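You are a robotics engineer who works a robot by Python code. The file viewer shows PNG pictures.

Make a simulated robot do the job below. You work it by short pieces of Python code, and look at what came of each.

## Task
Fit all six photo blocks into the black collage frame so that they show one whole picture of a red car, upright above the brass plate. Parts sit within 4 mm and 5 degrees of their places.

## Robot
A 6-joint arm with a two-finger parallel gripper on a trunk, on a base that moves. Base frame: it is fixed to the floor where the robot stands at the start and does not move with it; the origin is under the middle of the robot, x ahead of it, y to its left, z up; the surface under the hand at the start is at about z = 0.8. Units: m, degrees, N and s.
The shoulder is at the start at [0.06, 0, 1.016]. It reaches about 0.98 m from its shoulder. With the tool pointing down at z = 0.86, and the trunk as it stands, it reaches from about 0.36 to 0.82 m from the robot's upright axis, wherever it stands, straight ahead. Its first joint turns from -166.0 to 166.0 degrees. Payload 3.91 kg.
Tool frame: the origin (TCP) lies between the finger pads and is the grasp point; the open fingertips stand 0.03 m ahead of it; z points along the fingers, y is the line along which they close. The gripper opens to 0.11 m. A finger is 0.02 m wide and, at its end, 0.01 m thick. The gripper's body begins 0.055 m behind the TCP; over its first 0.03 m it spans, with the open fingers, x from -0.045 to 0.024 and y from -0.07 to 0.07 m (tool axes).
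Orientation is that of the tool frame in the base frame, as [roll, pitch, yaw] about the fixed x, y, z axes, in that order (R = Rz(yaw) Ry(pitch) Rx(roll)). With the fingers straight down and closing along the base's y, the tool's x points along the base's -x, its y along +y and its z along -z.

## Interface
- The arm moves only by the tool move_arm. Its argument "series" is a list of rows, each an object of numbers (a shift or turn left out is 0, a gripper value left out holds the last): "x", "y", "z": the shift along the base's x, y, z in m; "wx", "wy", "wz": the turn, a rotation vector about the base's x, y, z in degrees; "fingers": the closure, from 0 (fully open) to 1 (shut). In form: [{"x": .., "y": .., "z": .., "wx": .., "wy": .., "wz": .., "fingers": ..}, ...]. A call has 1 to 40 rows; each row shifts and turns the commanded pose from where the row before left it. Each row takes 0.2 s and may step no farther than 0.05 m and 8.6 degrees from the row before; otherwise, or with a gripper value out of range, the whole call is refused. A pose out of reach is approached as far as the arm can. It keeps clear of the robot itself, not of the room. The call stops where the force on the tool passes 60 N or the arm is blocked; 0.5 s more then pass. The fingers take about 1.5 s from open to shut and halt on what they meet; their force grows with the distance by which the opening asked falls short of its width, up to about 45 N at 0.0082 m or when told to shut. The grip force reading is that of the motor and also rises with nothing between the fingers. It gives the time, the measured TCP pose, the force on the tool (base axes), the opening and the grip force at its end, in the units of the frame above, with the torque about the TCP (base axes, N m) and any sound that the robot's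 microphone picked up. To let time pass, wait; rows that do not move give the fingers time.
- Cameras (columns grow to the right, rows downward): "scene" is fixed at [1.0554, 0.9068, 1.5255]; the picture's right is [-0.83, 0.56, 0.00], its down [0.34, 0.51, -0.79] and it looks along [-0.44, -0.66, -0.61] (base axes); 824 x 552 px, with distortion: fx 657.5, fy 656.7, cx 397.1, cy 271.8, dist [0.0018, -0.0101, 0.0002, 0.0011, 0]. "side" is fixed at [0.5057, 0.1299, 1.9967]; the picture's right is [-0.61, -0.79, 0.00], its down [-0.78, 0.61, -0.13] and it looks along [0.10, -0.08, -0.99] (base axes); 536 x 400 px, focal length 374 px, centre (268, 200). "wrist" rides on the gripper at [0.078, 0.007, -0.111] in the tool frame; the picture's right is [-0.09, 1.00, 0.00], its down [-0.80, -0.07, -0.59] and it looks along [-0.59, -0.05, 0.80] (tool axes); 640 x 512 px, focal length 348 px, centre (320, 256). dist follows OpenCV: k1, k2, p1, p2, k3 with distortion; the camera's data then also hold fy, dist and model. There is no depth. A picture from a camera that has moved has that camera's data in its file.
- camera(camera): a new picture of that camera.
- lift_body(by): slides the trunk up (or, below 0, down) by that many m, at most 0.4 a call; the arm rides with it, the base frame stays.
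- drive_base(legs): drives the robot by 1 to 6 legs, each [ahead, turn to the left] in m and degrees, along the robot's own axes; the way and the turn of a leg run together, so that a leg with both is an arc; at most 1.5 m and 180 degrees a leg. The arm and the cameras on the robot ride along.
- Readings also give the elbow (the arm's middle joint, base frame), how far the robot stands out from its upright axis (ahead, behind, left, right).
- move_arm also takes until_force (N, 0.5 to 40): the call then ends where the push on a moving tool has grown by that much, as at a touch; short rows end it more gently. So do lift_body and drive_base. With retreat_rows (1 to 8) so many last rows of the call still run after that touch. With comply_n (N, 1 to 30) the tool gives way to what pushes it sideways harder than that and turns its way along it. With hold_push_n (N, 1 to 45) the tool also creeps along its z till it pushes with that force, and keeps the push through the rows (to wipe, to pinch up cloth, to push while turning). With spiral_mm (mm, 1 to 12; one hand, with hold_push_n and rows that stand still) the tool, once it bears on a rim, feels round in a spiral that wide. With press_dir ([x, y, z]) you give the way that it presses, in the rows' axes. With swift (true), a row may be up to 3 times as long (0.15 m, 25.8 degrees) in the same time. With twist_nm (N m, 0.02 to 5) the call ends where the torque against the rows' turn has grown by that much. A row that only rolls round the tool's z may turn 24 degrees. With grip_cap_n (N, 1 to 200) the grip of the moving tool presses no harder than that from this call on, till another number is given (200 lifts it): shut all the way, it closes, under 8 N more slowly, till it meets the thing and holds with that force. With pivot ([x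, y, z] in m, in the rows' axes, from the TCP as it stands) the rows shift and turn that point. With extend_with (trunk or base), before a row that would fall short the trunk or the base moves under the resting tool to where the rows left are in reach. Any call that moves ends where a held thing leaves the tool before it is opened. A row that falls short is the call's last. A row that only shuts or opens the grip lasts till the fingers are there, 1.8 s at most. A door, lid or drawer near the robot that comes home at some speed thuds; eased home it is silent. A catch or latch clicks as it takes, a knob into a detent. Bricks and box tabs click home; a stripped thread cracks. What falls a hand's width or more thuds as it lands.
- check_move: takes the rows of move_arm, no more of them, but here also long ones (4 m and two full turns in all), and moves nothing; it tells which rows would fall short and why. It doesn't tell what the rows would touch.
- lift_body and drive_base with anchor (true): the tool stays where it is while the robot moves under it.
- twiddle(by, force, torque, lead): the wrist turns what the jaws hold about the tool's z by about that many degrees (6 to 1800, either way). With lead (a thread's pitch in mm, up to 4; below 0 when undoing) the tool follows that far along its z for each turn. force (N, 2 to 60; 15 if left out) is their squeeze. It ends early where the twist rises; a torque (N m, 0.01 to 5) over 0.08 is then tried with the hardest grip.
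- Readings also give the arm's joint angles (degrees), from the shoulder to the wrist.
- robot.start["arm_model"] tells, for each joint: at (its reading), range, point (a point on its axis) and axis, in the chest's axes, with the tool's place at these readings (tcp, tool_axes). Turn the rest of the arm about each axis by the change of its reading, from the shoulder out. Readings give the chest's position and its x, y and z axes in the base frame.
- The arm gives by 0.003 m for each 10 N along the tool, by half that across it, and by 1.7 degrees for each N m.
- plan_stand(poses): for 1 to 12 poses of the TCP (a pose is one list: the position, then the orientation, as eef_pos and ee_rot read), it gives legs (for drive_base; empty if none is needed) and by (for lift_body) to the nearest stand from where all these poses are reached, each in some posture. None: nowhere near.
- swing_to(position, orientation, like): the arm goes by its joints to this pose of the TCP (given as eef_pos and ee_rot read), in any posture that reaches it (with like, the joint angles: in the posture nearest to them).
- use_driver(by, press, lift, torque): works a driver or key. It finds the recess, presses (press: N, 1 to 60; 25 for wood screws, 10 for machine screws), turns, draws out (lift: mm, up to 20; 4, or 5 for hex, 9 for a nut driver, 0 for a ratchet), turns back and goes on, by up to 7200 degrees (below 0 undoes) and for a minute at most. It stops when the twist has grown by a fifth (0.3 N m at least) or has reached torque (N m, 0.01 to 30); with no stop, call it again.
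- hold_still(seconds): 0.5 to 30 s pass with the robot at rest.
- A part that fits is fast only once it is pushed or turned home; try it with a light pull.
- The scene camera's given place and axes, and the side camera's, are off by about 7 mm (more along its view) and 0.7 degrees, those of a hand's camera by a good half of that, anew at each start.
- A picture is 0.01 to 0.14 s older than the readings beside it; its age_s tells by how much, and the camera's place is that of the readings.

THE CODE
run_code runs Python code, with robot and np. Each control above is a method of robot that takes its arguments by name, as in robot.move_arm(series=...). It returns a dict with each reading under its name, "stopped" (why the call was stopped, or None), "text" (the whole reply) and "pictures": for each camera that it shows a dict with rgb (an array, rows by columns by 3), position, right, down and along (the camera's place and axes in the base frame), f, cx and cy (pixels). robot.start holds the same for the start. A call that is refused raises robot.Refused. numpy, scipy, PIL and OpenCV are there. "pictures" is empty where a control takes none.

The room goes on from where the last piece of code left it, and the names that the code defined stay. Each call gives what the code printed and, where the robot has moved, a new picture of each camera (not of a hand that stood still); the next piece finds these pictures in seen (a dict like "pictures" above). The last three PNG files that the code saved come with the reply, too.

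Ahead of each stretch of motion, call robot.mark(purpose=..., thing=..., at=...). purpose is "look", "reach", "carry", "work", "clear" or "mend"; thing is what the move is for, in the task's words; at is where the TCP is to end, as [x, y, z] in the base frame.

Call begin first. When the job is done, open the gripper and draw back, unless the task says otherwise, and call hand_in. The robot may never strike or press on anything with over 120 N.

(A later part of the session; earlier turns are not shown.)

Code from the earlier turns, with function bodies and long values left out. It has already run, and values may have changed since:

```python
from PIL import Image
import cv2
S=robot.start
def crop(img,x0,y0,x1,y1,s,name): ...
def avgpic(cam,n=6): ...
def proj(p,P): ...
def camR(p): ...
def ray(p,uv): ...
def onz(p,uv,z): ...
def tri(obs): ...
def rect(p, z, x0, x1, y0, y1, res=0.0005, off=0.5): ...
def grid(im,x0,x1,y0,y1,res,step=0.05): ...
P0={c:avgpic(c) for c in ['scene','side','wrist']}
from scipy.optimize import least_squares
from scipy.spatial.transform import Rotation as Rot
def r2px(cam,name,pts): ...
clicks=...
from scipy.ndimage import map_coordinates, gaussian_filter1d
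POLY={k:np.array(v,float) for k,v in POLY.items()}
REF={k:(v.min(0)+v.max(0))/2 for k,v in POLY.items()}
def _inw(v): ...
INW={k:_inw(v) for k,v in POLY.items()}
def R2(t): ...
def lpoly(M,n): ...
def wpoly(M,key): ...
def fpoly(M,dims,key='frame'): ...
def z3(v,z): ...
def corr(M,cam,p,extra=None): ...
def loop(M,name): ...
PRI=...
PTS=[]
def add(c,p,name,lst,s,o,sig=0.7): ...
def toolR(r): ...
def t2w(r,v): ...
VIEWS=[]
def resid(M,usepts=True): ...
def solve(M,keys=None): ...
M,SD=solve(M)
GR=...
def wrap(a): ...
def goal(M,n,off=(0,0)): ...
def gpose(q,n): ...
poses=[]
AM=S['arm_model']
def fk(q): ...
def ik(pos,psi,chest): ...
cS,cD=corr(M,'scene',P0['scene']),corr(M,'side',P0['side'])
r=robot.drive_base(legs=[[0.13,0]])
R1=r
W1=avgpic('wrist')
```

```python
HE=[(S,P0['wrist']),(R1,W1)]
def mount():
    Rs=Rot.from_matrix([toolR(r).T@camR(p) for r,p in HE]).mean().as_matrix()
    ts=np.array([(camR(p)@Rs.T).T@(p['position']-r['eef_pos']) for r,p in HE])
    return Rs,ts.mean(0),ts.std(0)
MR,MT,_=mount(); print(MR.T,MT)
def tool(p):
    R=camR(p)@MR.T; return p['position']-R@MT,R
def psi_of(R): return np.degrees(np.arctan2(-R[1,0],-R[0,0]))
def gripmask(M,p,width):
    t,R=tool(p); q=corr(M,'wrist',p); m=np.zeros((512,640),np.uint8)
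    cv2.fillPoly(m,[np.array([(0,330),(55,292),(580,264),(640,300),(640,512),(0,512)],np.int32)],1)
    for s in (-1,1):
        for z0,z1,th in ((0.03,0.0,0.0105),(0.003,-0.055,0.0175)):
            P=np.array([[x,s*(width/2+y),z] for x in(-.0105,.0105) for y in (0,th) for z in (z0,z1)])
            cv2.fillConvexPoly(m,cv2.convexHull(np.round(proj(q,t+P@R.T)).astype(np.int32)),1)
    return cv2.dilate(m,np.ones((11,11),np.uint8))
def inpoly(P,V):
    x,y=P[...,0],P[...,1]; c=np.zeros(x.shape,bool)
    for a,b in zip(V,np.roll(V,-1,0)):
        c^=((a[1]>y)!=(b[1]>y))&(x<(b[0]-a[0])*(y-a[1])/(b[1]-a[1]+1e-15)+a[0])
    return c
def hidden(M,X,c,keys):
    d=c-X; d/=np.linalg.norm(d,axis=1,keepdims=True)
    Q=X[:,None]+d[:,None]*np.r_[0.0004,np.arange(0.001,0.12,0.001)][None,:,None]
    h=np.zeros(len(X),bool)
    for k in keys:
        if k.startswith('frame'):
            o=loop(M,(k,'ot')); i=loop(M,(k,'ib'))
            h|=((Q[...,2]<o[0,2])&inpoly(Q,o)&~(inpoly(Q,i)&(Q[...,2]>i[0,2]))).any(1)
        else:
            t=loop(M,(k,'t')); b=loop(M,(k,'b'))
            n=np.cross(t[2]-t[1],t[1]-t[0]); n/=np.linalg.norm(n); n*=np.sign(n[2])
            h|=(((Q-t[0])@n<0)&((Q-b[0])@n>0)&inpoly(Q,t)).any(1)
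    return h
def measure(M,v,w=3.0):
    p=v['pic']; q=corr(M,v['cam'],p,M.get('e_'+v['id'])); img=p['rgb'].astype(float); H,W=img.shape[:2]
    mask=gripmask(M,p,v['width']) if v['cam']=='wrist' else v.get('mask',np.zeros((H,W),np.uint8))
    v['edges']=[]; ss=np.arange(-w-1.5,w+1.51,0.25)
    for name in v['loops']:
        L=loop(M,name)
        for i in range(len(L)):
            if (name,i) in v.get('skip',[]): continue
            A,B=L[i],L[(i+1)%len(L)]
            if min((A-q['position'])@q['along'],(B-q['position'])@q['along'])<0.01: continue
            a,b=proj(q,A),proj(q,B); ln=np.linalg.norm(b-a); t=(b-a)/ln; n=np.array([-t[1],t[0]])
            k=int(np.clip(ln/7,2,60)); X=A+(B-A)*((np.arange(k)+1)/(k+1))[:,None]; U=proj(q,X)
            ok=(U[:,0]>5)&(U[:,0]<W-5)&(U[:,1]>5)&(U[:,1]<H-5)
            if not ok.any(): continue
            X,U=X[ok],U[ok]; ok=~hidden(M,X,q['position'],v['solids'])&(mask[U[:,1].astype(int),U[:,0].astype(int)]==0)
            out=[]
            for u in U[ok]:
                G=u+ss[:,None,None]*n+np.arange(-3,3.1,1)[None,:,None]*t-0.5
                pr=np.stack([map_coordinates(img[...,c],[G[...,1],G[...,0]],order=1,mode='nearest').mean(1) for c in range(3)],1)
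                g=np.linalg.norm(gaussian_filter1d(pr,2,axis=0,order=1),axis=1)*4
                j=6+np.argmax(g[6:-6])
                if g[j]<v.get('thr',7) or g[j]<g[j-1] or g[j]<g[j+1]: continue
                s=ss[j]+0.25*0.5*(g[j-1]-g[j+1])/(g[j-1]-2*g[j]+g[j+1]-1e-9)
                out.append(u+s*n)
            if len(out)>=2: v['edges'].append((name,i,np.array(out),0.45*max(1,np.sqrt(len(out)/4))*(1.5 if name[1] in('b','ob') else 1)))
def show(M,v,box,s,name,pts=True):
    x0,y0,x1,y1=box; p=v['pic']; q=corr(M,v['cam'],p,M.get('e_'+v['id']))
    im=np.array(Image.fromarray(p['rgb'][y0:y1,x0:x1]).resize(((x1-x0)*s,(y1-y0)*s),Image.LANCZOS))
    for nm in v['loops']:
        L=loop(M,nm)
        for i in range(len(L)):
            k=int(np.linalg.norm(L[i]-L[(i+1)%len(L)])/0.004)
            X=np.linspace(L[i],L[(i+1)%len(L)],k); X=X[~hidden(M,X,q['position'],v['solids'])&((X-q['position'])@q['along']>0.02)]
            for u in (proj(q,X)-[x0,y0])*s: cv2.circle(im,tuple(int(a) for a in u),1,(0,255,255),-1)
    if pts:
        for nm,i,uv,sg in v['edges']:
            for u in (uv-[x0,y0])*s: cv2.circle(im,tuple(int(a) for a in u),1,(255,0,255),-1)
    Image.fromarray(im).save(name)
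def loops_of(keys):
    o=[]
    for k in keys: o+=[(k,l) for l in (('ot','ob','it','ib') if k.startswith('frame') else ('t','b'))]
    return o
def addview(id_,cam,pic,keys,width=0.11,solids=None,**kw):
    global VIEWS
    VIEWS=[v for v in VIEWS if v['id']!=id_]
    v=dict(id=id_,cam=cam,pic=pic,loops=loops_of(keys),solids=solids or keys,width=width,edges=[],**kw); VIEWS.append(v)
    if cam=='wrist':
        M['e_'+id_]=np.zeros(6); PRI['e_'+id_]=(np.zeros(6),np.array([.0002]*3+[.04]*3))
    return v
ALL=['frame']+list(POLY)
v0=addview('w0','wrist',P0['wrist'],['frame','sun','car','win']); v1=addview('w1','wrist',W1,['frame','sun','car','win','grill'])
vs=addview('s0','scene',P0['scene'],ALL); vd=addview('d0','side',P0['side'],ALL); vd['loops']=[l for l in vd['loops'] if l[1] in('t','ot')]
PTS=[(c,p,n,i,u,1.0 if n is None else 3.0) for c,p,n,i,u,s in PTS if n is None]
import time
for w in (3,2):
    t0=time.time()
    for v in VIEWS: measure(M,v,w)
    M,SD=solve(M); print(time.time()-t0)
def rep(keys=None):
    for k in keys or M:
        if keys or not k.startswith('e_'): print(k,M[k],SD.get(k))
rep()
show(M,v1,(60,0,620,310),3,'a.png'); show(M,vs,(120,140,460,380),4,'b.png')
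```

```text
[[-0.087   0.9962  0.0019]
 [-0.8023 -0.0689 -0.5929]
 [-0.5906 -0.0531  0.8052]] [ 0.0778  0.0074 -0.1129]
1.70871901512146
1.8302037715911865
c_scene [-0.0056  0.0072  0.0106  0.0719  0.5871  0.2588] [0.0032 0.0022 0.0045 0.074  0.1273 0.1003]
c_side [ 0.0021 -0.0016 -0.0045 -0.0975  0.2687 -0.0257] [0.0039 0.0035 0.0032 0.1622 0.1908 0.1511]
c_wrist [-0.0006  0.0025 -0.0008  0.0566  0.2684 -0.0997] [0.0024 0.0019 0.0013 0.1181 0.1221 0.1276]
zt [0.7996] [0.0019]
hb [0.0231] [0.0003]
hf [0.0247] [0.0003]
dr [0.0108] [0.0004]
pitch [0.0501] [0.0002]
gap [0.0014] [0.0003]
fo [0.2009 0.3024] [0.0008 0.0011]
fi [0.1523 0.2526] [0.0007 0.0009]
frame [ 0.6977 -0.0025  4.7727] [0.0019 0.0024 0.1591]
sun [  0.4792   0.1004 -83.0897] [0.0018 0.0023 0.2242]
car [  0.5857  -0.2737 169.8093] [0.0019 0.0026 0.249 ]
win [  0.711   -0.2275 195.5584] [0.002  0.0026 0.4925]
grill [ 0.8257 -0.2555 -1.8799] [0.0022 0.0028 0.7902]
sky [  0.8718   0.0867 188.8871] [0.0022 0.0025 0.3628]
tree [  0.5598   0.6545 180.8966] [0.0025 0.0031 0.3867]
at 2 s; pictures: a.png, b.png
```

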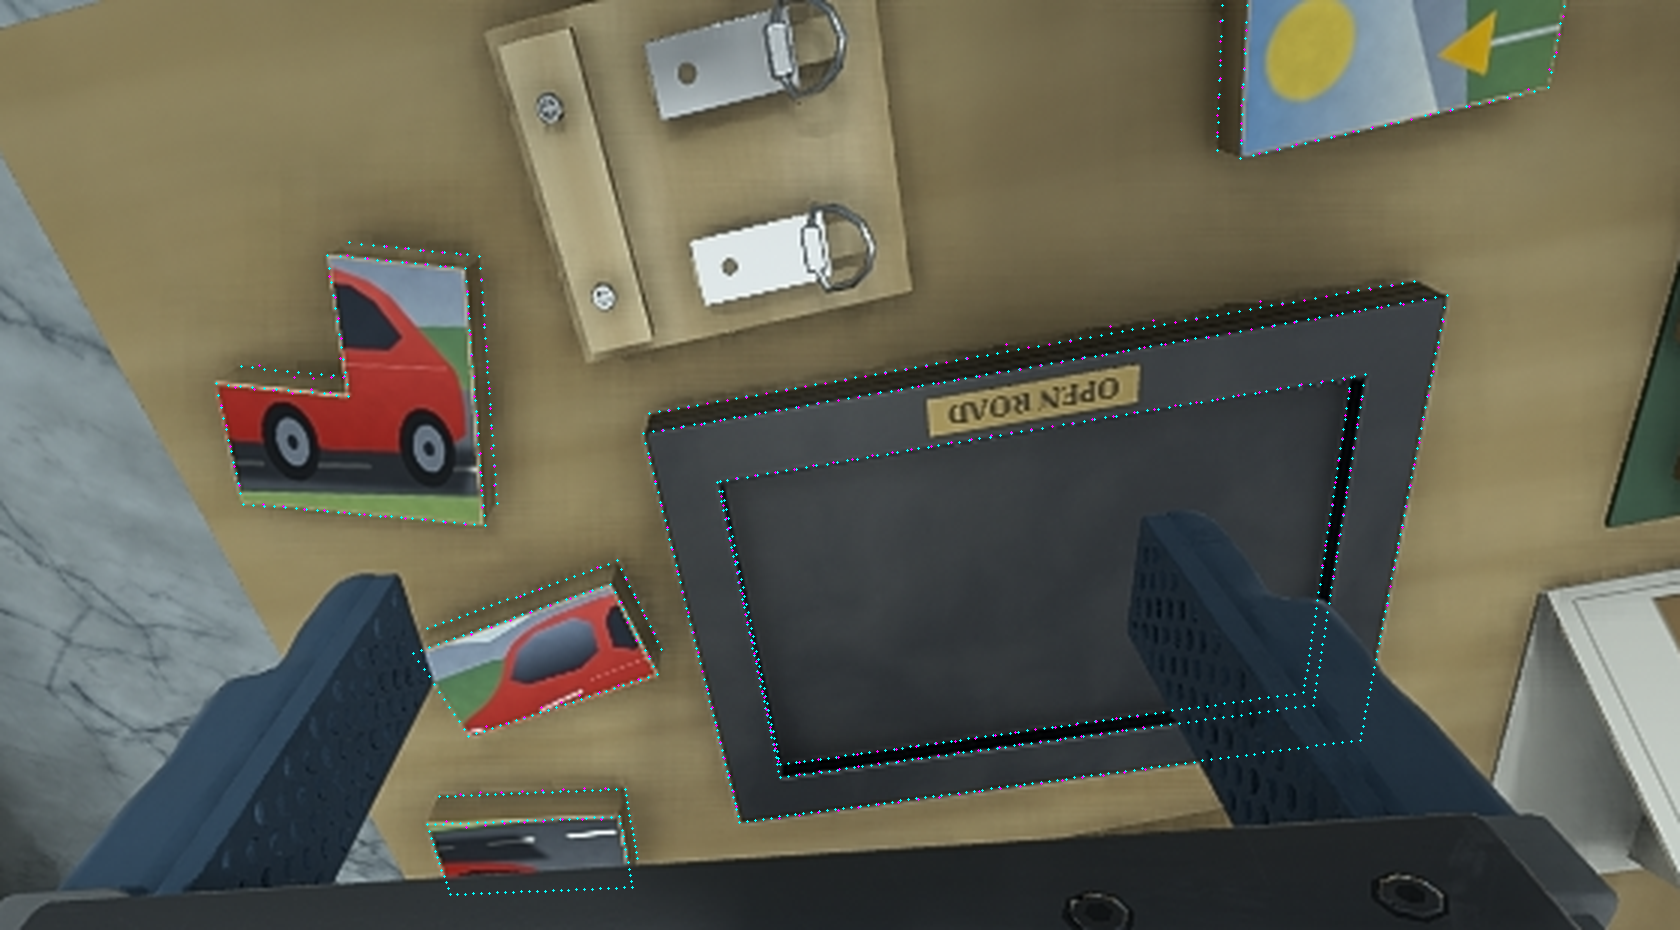

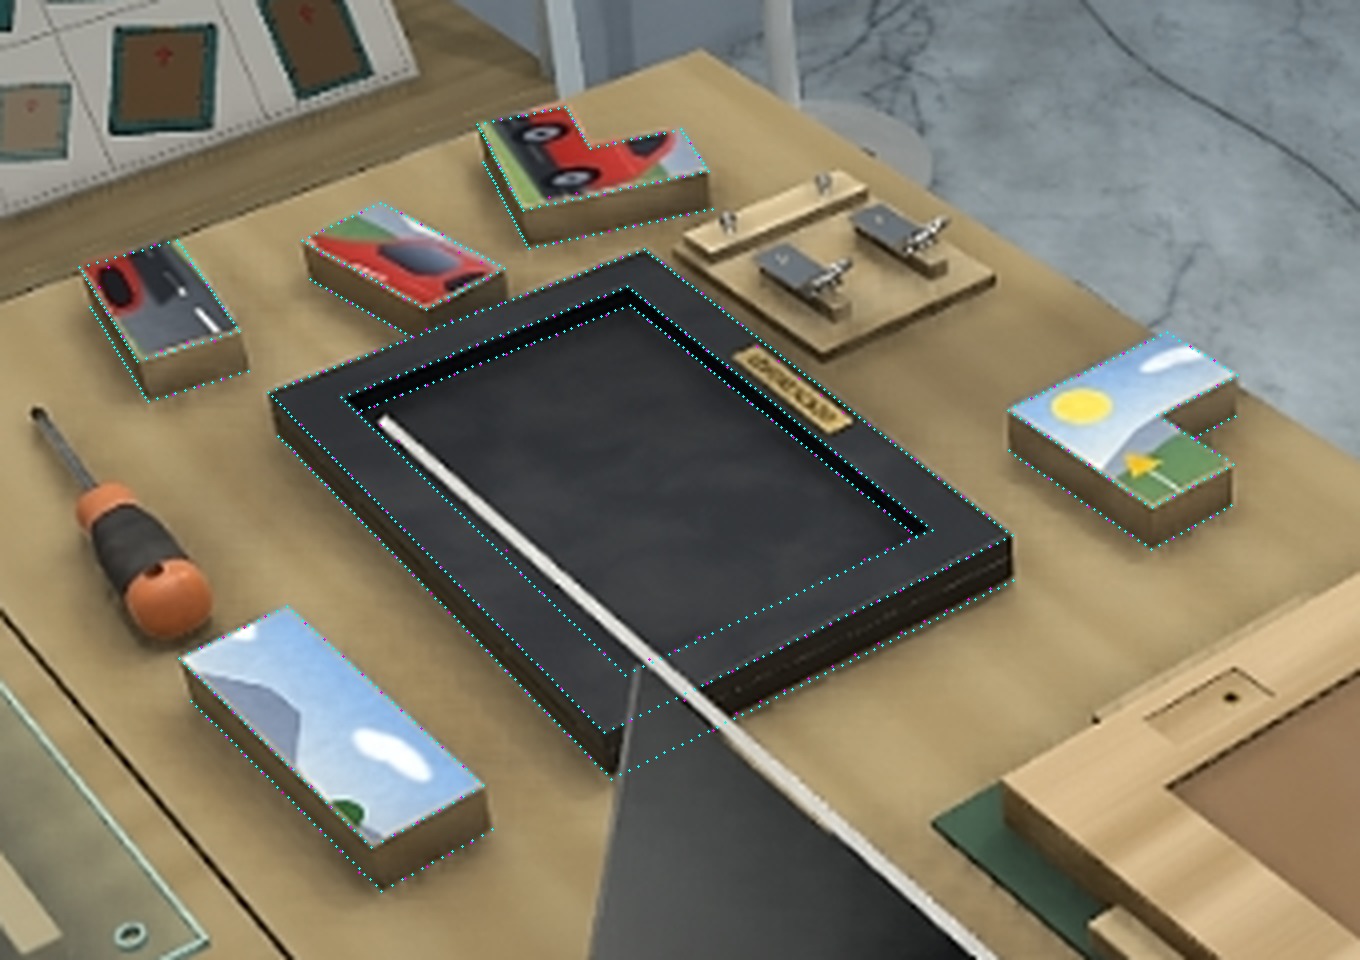

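```python
def Rpsi(psi): return Rot.from_euler('xyz',[180,0,180+psi],degrees=True).as_matrix()
ST={'f':0.0,'pic':W1,'r':R1}
def snap(r,n=5):
    p=avgpic('wrist',n); ST['pic']=p; ST['r']=r; HE.append((r,p)); t,R=tool(p); ps=psi_of(R)
    print('tool',t,'psi %.2f'%ps,'tilt',np.degrees(Rot.from_matrix(R@Rpsi(ps).T).as_rotvec()).round(2),'| read',r['eef_pos'],r['ee_rot'],'F',r['ft_force'],'w',r['width'],'grip',r['finger_force'],'stop',r['stopped'])
    return p
def clo(w): return float(np.clip(1-w/0.11,0,1))
def path(to,dpsi=None,psi=None,via=(),w=None,turn=(0,1),fr=(0,1),vmax=0.04,wmax=8.0,nmin=3):
    t,R=tool(ST['pic']); p0=psi_of(R)
    if psi is not None:
        d=wrap(psi-p0)
        if dpsi is not None: d+=360*np.round((dpsi-d)/360)
        dpsi=d
    dpsi=dpsi or 0.0
    C=np.array([t,*via,to],float); u=np.linspace(0,1,400)[:,None]
    B=[c*np.ones_like(u) for c in C]
    while len(B)>1: B=[a*(1-u)+b*u for a,b in zip(B[:-1],B[1:])]
    B=B[0]; s=np.r_[0,np.cumsum(np.linalg.norm(np.diff(B,axis=0),axis=1)+1e-12)]; s/=s[-1]
    tilt=Rot.from_matrix(R@Rpsi(p0).T).as_rotvec()
    def ease(x,a=0.2):
        x=np.clip(x,0,1); v=1/(1-a); return np.where(x<a,v*x*x/(2*a),np.where(x>1-a,1-v*(1-x)**2/(2*a),v*(x-a/2)))
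    for n in range(nmin,41):
        x=np.linspace(0,1,n+1); e=ease(x); P=np.stack([np.interp(e,s,B[:,i]) for i in range(3)],1)
        A=p0+dpsi*ease((x-turn[0])/(turn[1]-turn[0]),0.12)
        if np.linalg.norm(np.diff(P,axis=0),axis=1).max()<=vmax and np.abs(np.diff(A)).max()<=wmax: break
    Rs=[Rot.from_rotvec(tilt*(1-k)).as_matrix()@Rpsi(a) for k,a in zip(e,A)]
    rows=[]
    for i in range(n):
        d=P[i+1]-P[i]; rv=np.degrees(Rot.from_matrix(Rs[i+1]@Rs[i].T).as_rotvec())
        row=dict(zip(['x','y','z','wx','wy','wz'],[float(a) for a in (*d,*rv)]))
        if w is not None and x[i+1]>fr[0]: row['fingers']=clo(w)
        rows.append(row)
    ST['P']=np.c_[P,A]
    return rows
a,pa=gpose(M['sky'],'sky')
rows=path([*a,0.895],psi=pa,via=[[*a,1.02]],w=0.075)
print(ST['P']); print(robot.check_move(series=rows)['text'])
robot.mark(purpose='reach',thing='photo block with sky and cloud',at=[float(a[0]),float(a[1]),0.844])
r=robot.move_arm(series=rows); print(r['text']); W2=snap(r)
crop(W2['rgb'],60,0,620,310,3,'a.png')
```

```text
[[ 0.5538 -0.1034  1.119  -0.1231]
 [ 0.5591 -0.1003  1.1173  1.9605]
 [ 0.5748 -0.0909  1.1123  8.1278]
 [ 0.6008 -0.0753  1.1036 15.6285]
 [ 0.632  -0.0567  1.0925 23.1293]
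 [ 0.6629 -0.0382  1.0805 30.6301]
 [ 0.6935 -0.0199  1.0676 38.1308]
 [ 0.7237 -0.0019  1.0535 45.6316]
 [ 0.7533  0.0159  1.0379 53.1324]
 [ 0.7822  0.0331  1.0203 60.6331]
 [ 0.8098  0.0496  1.0003 68.1339]
 [ 0.8353  0.0649  0.9767 75.6347]
 [ 0.8567  0.0777  0.9482 83.1354]
 [ 0.8685  0.0847  0.9199 90.6362]
 [ 0.8716  0.0866  0.9013 96.8035]
 [ 0.8718  0.0867  0.895  98.8871]]
every row is in reach
clock: 5.1
eef_pos: [0.8715, 0.0876, 0.8953]
ee_rot: [-179.8, 0.1, -81.1]
ft_force: [-0.5, -1.8, 0.2]
torque: [0.04, 0.0, 0.0]
width: 0.075
finger_force: 0.0
joint angles: [-7.3, 51.7, 0.0, 65.1, 0.1, 63.1, -91.7]
elbow: [0.526, 0.0431, 1.2339]
joints allow a turn about the tool's z of: [260.0, -80.0]
trunk travel left (down, up): [-0.441, 0.169]
robot x, y, heading: [0.1328, -0.0003, 0.3]
stands out: [0.798, 0.26, 0.263, 0.263]
chest position: [0.132, -0.0001, 1.0162]
chest axes: [[1.0, -0.0003, -0.0002], [0.0003, 1.0, 0.0001], [0.0002, -0.0001, 1.0]]
tool [0.8713 0.0877 0.8951] psi 98.84 tilt [0.18 0.17 0.  ] | read [0.8715, 0.0876, 0.8953] [-179.8, 0.1, -81.1] F [-0.5, -1.8, 0.2] w 0.075 grip 0.0 stop None
at 5 s; pictures: scene, wrist, side, a.png
```

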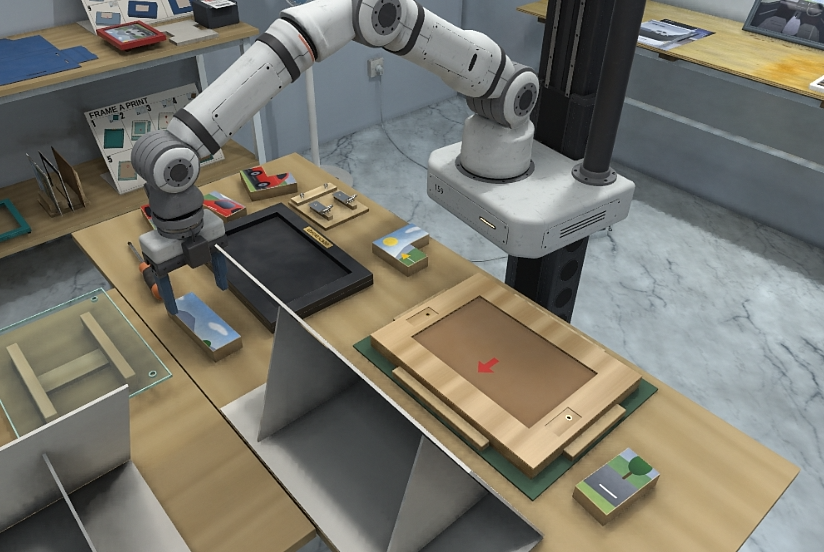

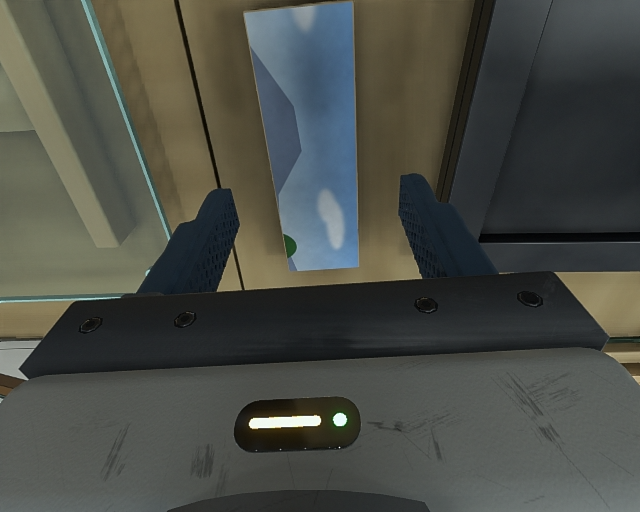

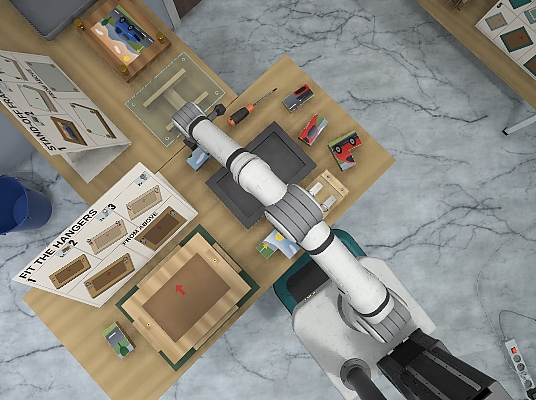

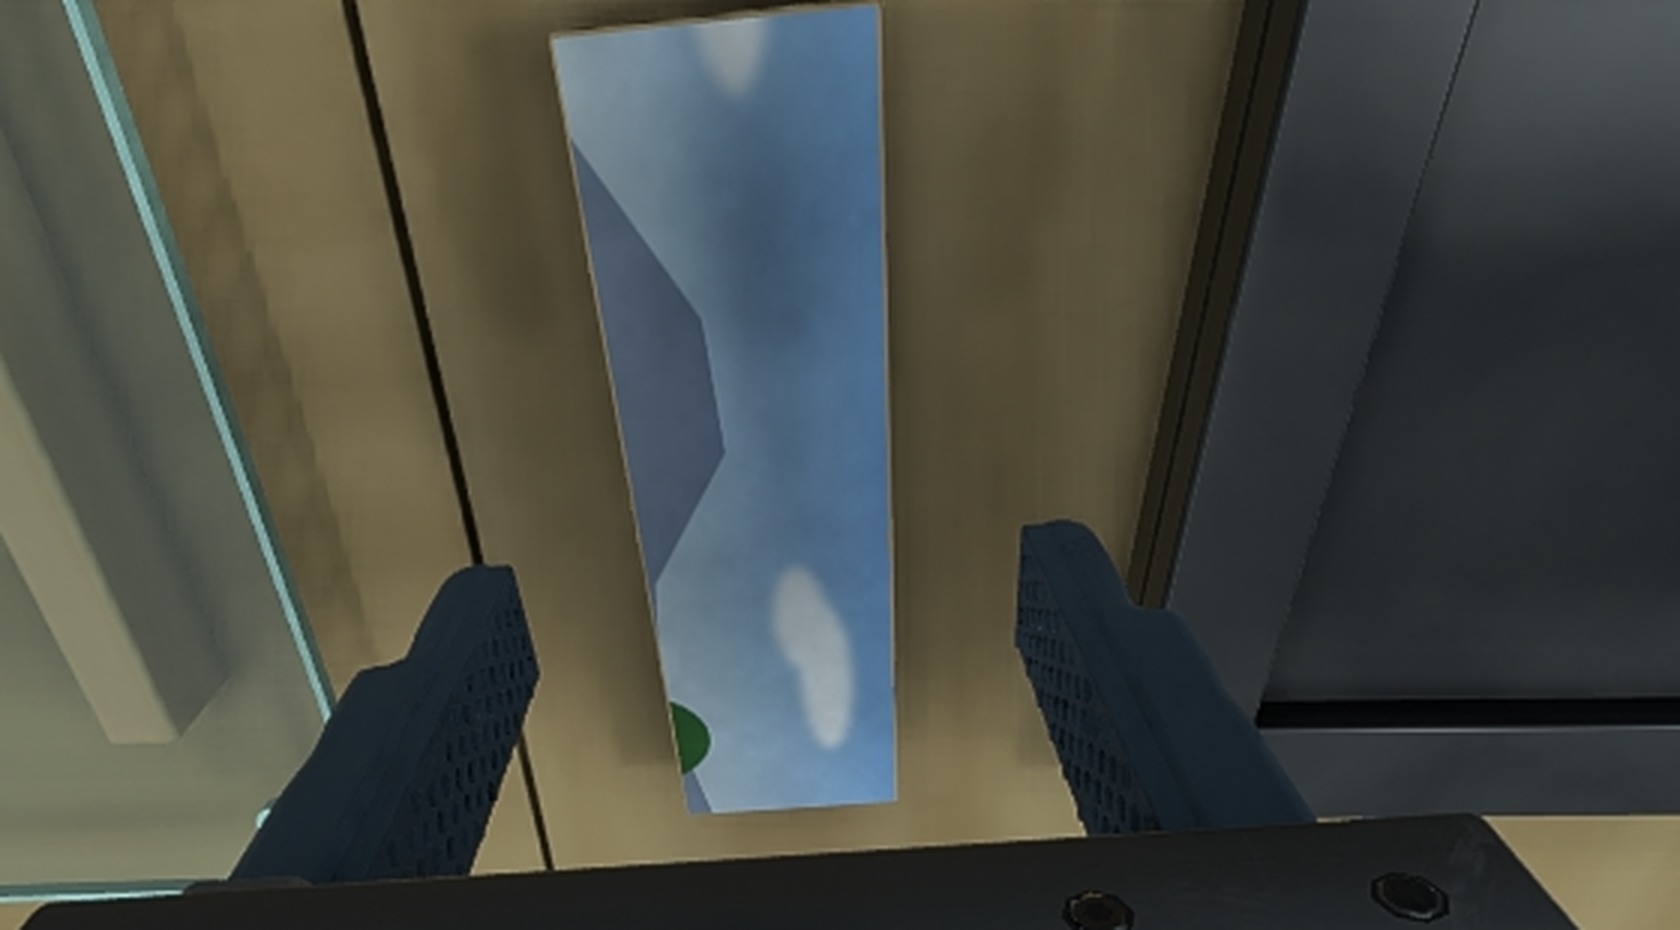

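```python
MR,MT,sd=mount(); print(MT,sd)
for p,w,L in ((W2,0.075,[(511,566),(539,672),(1022,526),(1015,640)]),(W1,0.11,[(398,575),(433,685),(1143,517),(1129,632)])):
    t,R=tool(p)
    for (x,s),u in zip([(0.01,-1),(-0.01,-1),(0.01,1),(-0.01,1)],L):
        X=t+R@[x,s*w/2,0.03]; u=np.array(u)/3+[60,0]
        print(proj(corr(M,'wrist',p),X)-u); PTS.append(('wrist',p,None,X,u,2.0))
v2=addview('w2','wrist',W2,['frame','sky'],0.075,thr=4)
for w in (5,2.5,2):
    measure(M,v2,w); M,SD=solve(M)
rep(); print(resid(M)[:20])
show(M,v2,(60,0,620,310),3,'a.png')
```

```text
[ 0.0778  0.0073 -0.1128] [0.0004 0.0004 0.0005]
[4.3304 2.0007]
[4.3338 4.0618]
[0.1826 2.2637]
[0.2476 3.3778]
[4.2803 1.967 ]
[4.5159 2.3095]
[-0.2787  2.1278]
[-0.7374  3.3265]
c_scene [-0.0028  0.0083  0.008   0.0354  0.4616  0.17  ] [0.0021 0.0014 0.0017 0.0595 0.1006 0.0716]
c_side [ 0.0014 -0.0013 -0.005  -0.0922  0.2146 -0.1866] [0.0037 0.0034 0.0017 0.1587 0.172  0.1143]
c_wrist [ 0.0003  0.0036  0.0003  0.1048  0.3698 -0.2509] [0.0005 0.0005 0.0008 0.0886 0.0824 0.0971]
zt [0.7985] [0.0009]
hb [0.0231] [0.0003]
hf [0.0249] [0.0003]
dr [0.0111] [0.0003]
pitch [0.05] [0.0001]
gap [0.0011] [0.0002]
fo [0.2013 0.3029] [0.0003 0.0005]
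fi [0.1523 0.2528] [0.0003 0.0004]
frame [ 0.699  -0.0006  4.9341] [0.0004 0.0004 0.1174]
sun [  0.48     0.1017 -82.9089] [0.0004 0.0005 0.1989]
car [  0.5877  -0.2725 169.999 ] [0.0007 0.0006 0.2247]
win [  0.713   -0.2259 195.6816] [0.0007 0.0006 0.4831]
grill [ 0.8279 -0.2537 -1.7128] [0.0008 0.0009 0.7873]
sky [  0.873    0.0889 189.1708] [0.0004 0.0005 0.1506]
tree [  0.5589   0.6568 181.0478] [0.0012 0.0009 0.3735]
[-0.0388 -0.5291 -0.5424 -0.6125  0.6415 -0.3408  0.7141  0.9254 -0.8551 -0.0332 -0.826   0.7412  0.4685 -0.3962  0.6761  0.0145 -0.9652 -0.0575
 -1.2137  0.7545]
at 5 s; pictures: a.png
```

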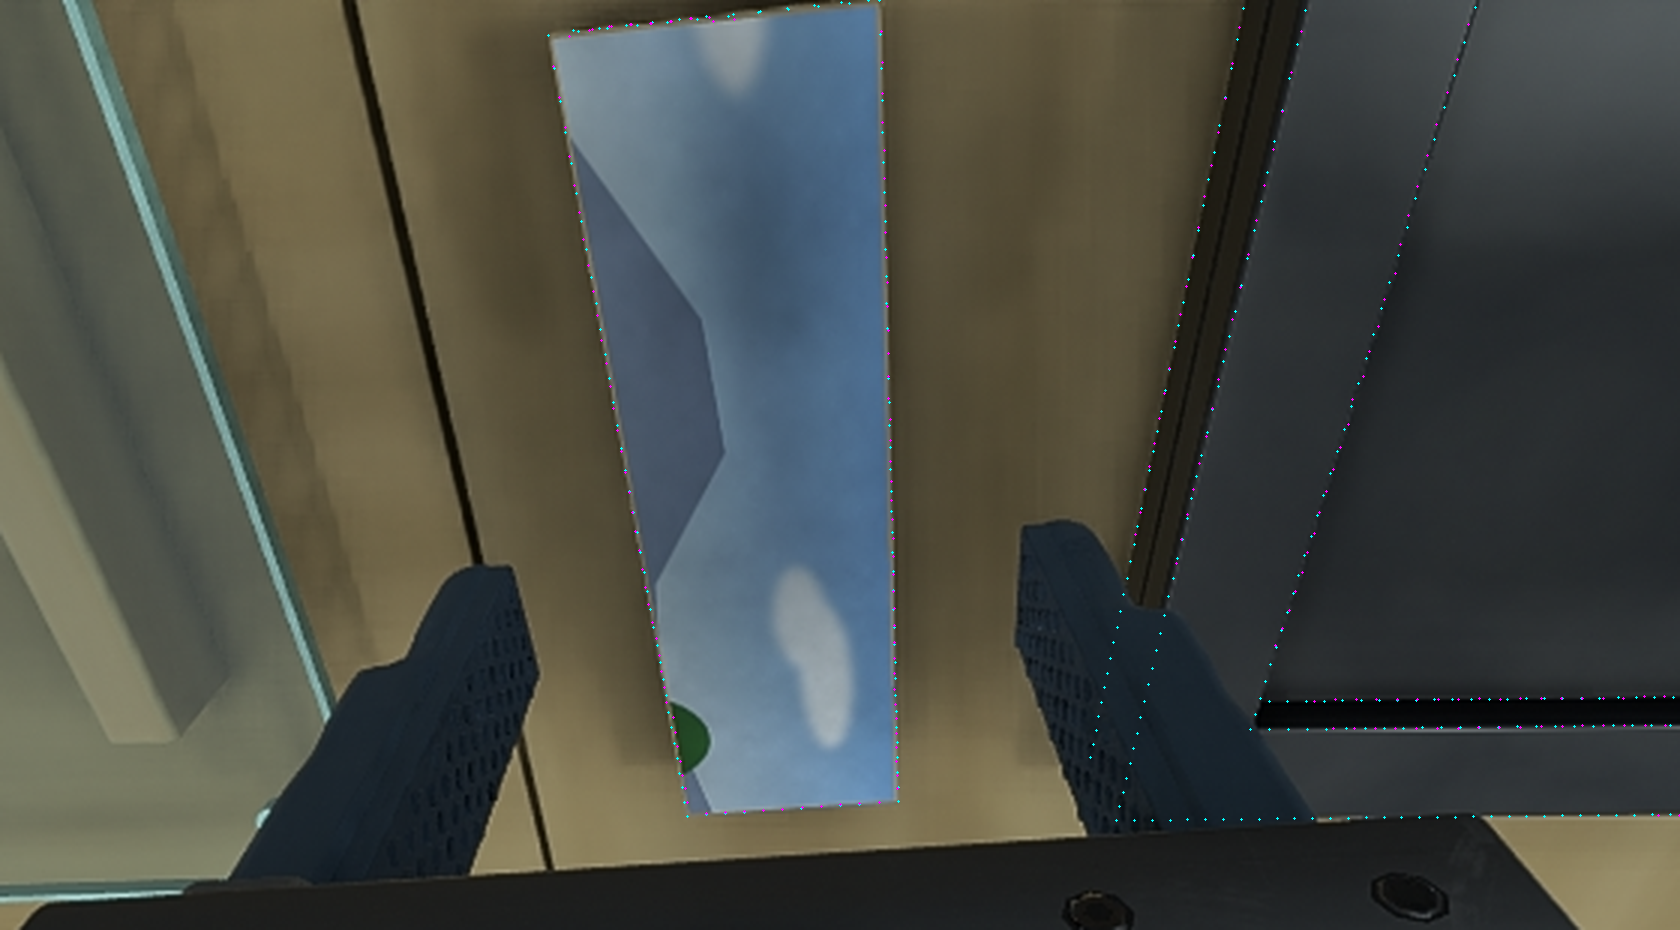

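```python
_loop0=loop
def loop(M,name):
    key,lev=name
    if '_h' in key:
        q=M[key]; R=Rot.from_rotvec(np.radians([q[4],q[5],0])).as_matrix()@Rot.from_euler('z',q[2],degrees=True).as_matrix()
        return z3(lpoly(M,key.split('_')[0]),0 if lev=='t' else -M['hb'][0])@R.T+[q[0],q[1],q[3]]
    return _loop0(M,name)
a,pa=gpose(M['sky'],'sky'); ztop=M['zt'][0]+M['hb'][0]
r=robot.move_arm(series=path([*a,ztop+0.03-0.0085],psi=pa,vmax=0.02)); W3=snap(r)
r=robot.move_arm(series=[{'fingers':1}],grip_cap_n=25); print(r['text']); W4=snap(r)
crop(W3['rgb'],60,0,620,310,3,'a.png');crop(W4['rgb'],60,0,620,310,3,'b.png')
```

```text
tool [0.8729 0.0878 0.843 ] psi 99.29 tilt [-0.02  0.06 -0.  ] | read [0.8728, 0.088, 0.8441] [179.9, 0.0, -80.6] F [0.5, -0.8, -0.1] w 0.075 grip 0.1 stop None
clock: 8.1
eef_pos: [0.8725, 0.0883, 0.8446]
ee_rot: [-179.9, -0.3, -80.6]
ft_force: [-0.4, 0.0, 0.7]
mean force: [0.02, 0.04, 0.35]
torque: [-0.01, 0.0, 0.0]
width: 0.0488
finger_force: 22.0
joint angles: [-7.5, 55.4, 0.0, 66.3, -0.3, 58.2, -91.7]
elbow: [0.5408, 0.0443, 1.2113]
joints allow a turn about the tool's z of: [260.0, -80.0]
trunk travel left (down, up): [-0.441, 0.169]
robot x, y, heading: [0.1327, -0.0003, 0.3]
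stands out: [0.799, 0.26, 0.263, 0.263]
chest position: [0.1319, 0.0, 1.0162]
chest axes: [[1.0, -0.0003, -0.0001], [0.0003, 1.0, 0.0], [0.0001, 0.0, 1.0]]
tool [0.8724 0.0881 0.8441] psi 99.35 tilt [-0.23 -0.11  0.  ] | read [0.8725, 0.0883, 0.8446] [-179.9, -0.3, -80.6] F [-0.4, 0.0, 0.7] w 0.0488 grip 22.0 stop None
at 8 s; pictures: scene, wrist, side, a.png, b.png
```

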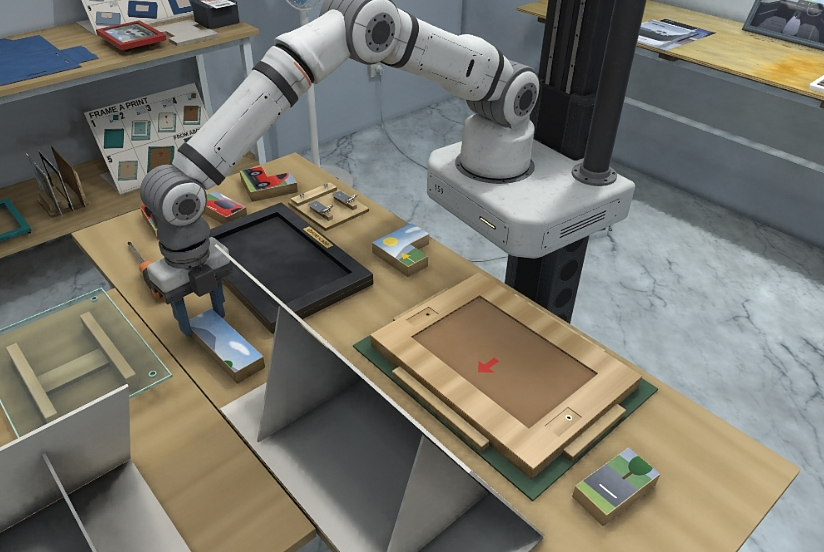

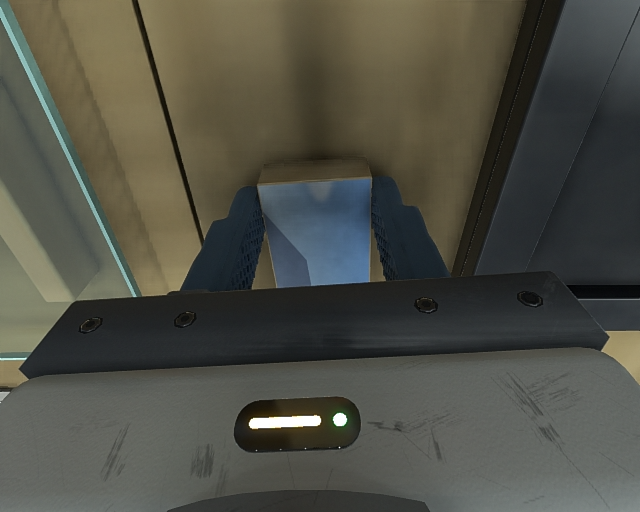

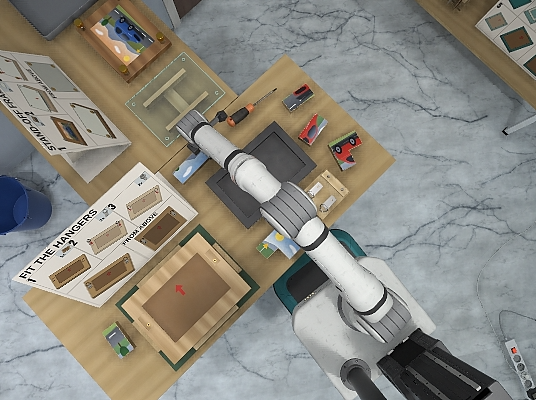

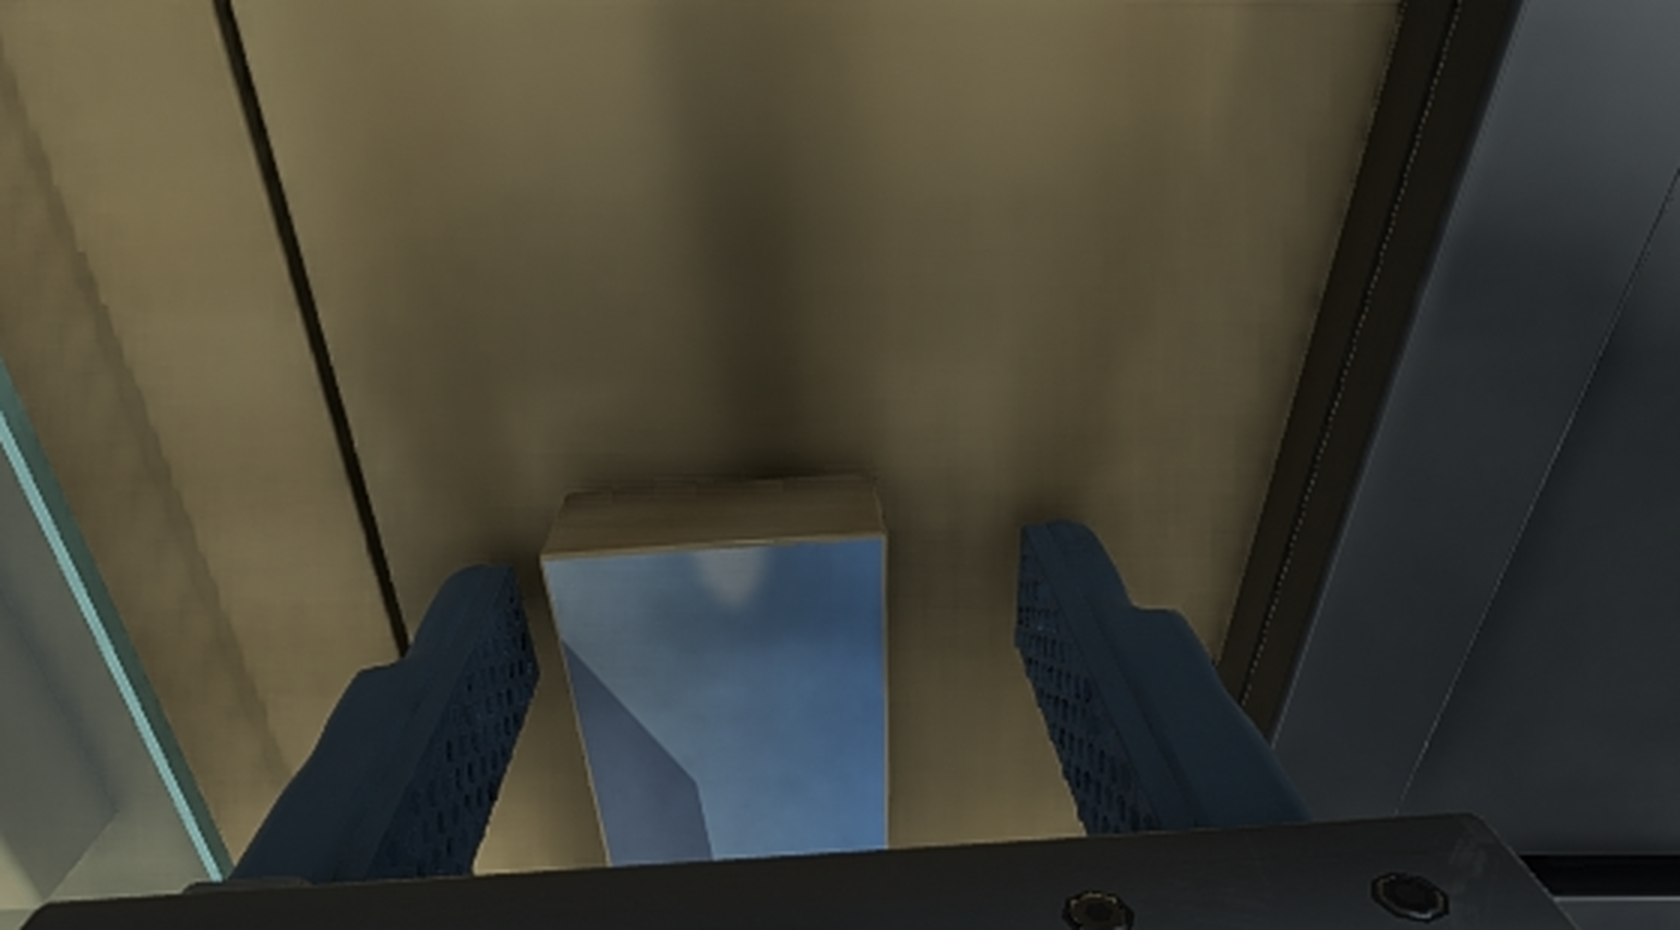

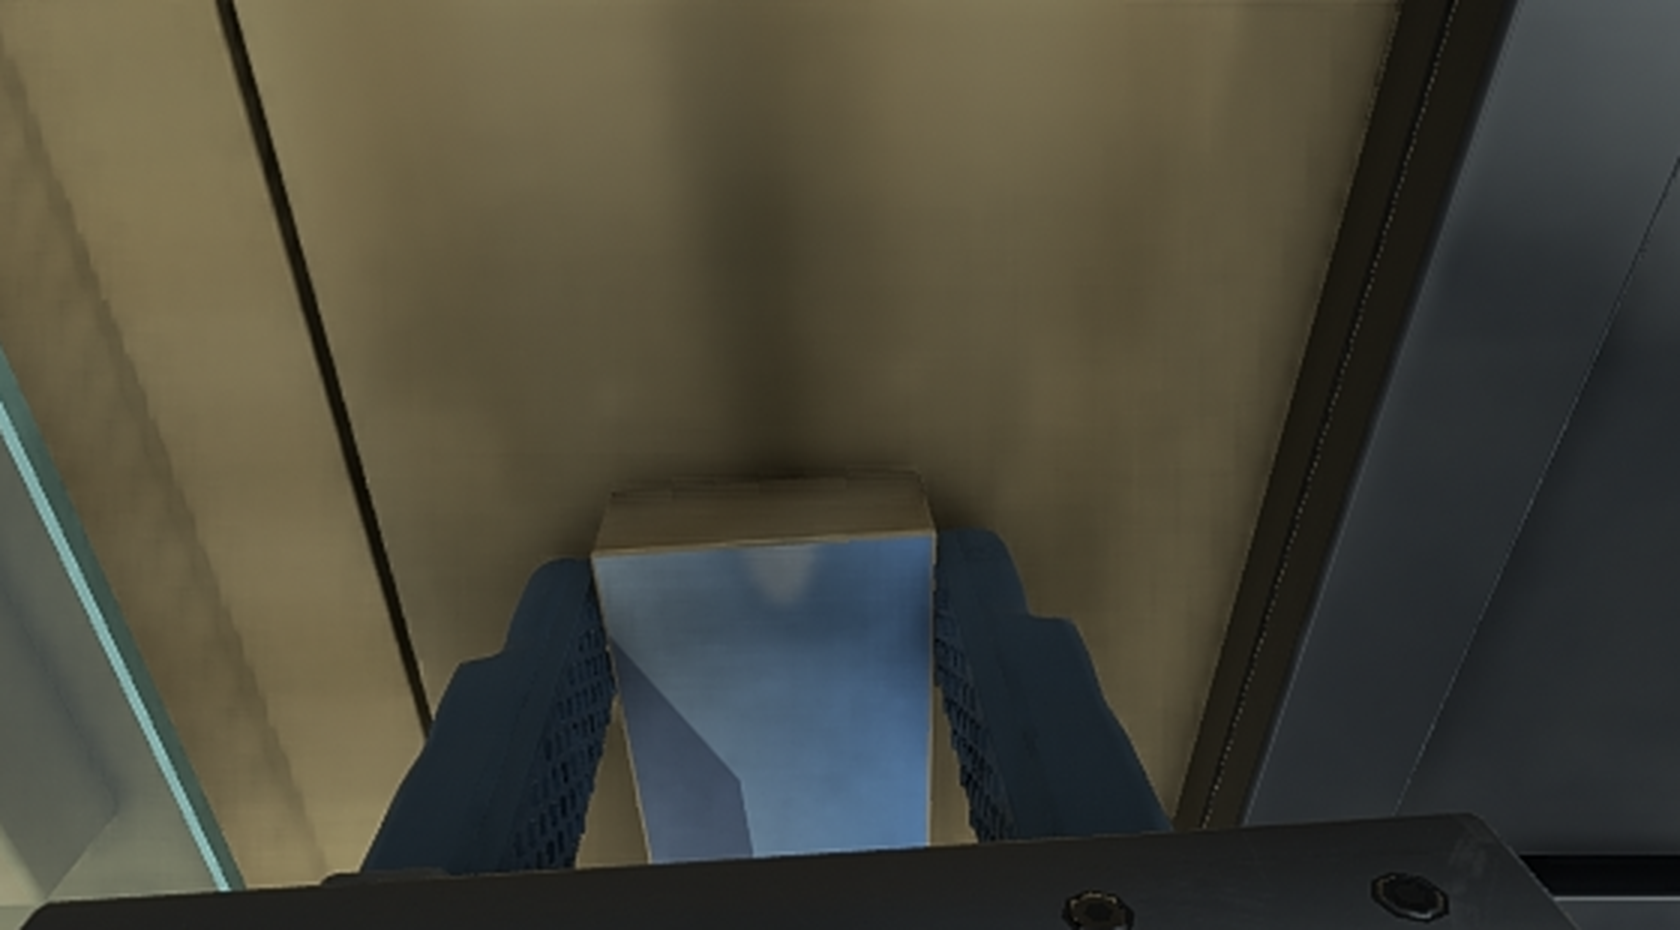

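```python
SC=avgpic('scene'); SDp=avgpic('side')
q=corr(M,'wrist',W4); c=onz(q,np.array([(594,555),(933,533)])/3+[60,0],ztop); print(c)
m=c.mean(0)[:2]; M['sky_2']=np.r_[m+R2(99.3)@[0.0745,0],189.3]
v4=addview('w4','wrist',W4,['frame','sky_2'],0.049,thr=4); v3=addview('w3','wrist',W3,['frame'],0.075,thr=4)
vs2=addview('s2','scene',SC,['sky_2']); mk=np.zeros((552,824),np.uint8); mk[:318,150:235]=1; mk[:340,150:195]=1; vs2['mask']=mk
for w in (4,2):
    for v in (v3,v4,vs2): measure(M,v,w)
    M,SD=solve(M)
rep(['sky','sky_2','frame','c_wrist','zt','hb','hf','dr','fi','e_w3','e_w4'])
show(M,vs2,(110,100,330,400),4,'a.png')
crop(SDp['rgb'],120,70,280,200,7,'b.png')
d=np.abs(SC['rgb'].astype(int)-P0['scene']['rgb']).sum(2); Image.fromarray(np.clip(d*3,0,255).astype(np.uint8)).save('c.png')
cS,cD=corr(M,'scene',SC),corr(M,'side',SDp)
t,R=tool(W4)
for dy in (0,0.04,0.06,0.08):
    X=t+[0,0,0.205]+np.r_[R2(7.5)@[0,dy],0]; print(dy,(proj(cS,X)-[110,100])*4,(proj(cD,X)-[120,70])*7)
```

```text
[[0.898  0.0782 0.8216]
 [0.8506 0.071  0.8216]]
sky [  0.8732   0.0889 189.1648] [0.0004 0.0005 0.1508]
sky_2 [  0.863    0.1479 188.857 ] [0.0004 0.0005 0.2672]
frame [ 0.699  -0.0006  4.9546] [0.0004 0.0004 0.1129]
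c_wrist [ 0.0006  0.0038  0.0003  0.1663  0.3156 -0.2876] [0.0005 0.0004 0.0008 0.08   0.0788 0.095 ]
zt [0.7981] [0.0009]
hb [0.0231] [0.0002]
hf [0.0248] [0.0002]
dr [0.011] [0.0003]
fi [0.1523 0.253 ] [0.0003 0.0003]
e_w3 [ 0.0002  0.0001 -0.0001 -0.0008  0.0281  0.0146] [0.0002 0.0002 0.0002 0.0394 0.0368 0.0387]
e_w4 [-0.     -0.      0.0001  0.0111 -0.0091 -0.0032] [0.0002 0.0002 0.0002 0.0386 0.0364 0.0382]
0 [250.879  380.3692] [513.5933 395.5762]
0.04 [306.3384 426.5143] [436.5401 468.7634]
0.06 [335.2116 450.5359] [397.797  505.5625]
0.08 [364.889  475.2251] [358.9086 542.4997]
at 8 s; pictures: a.png, b.png, c.png
```

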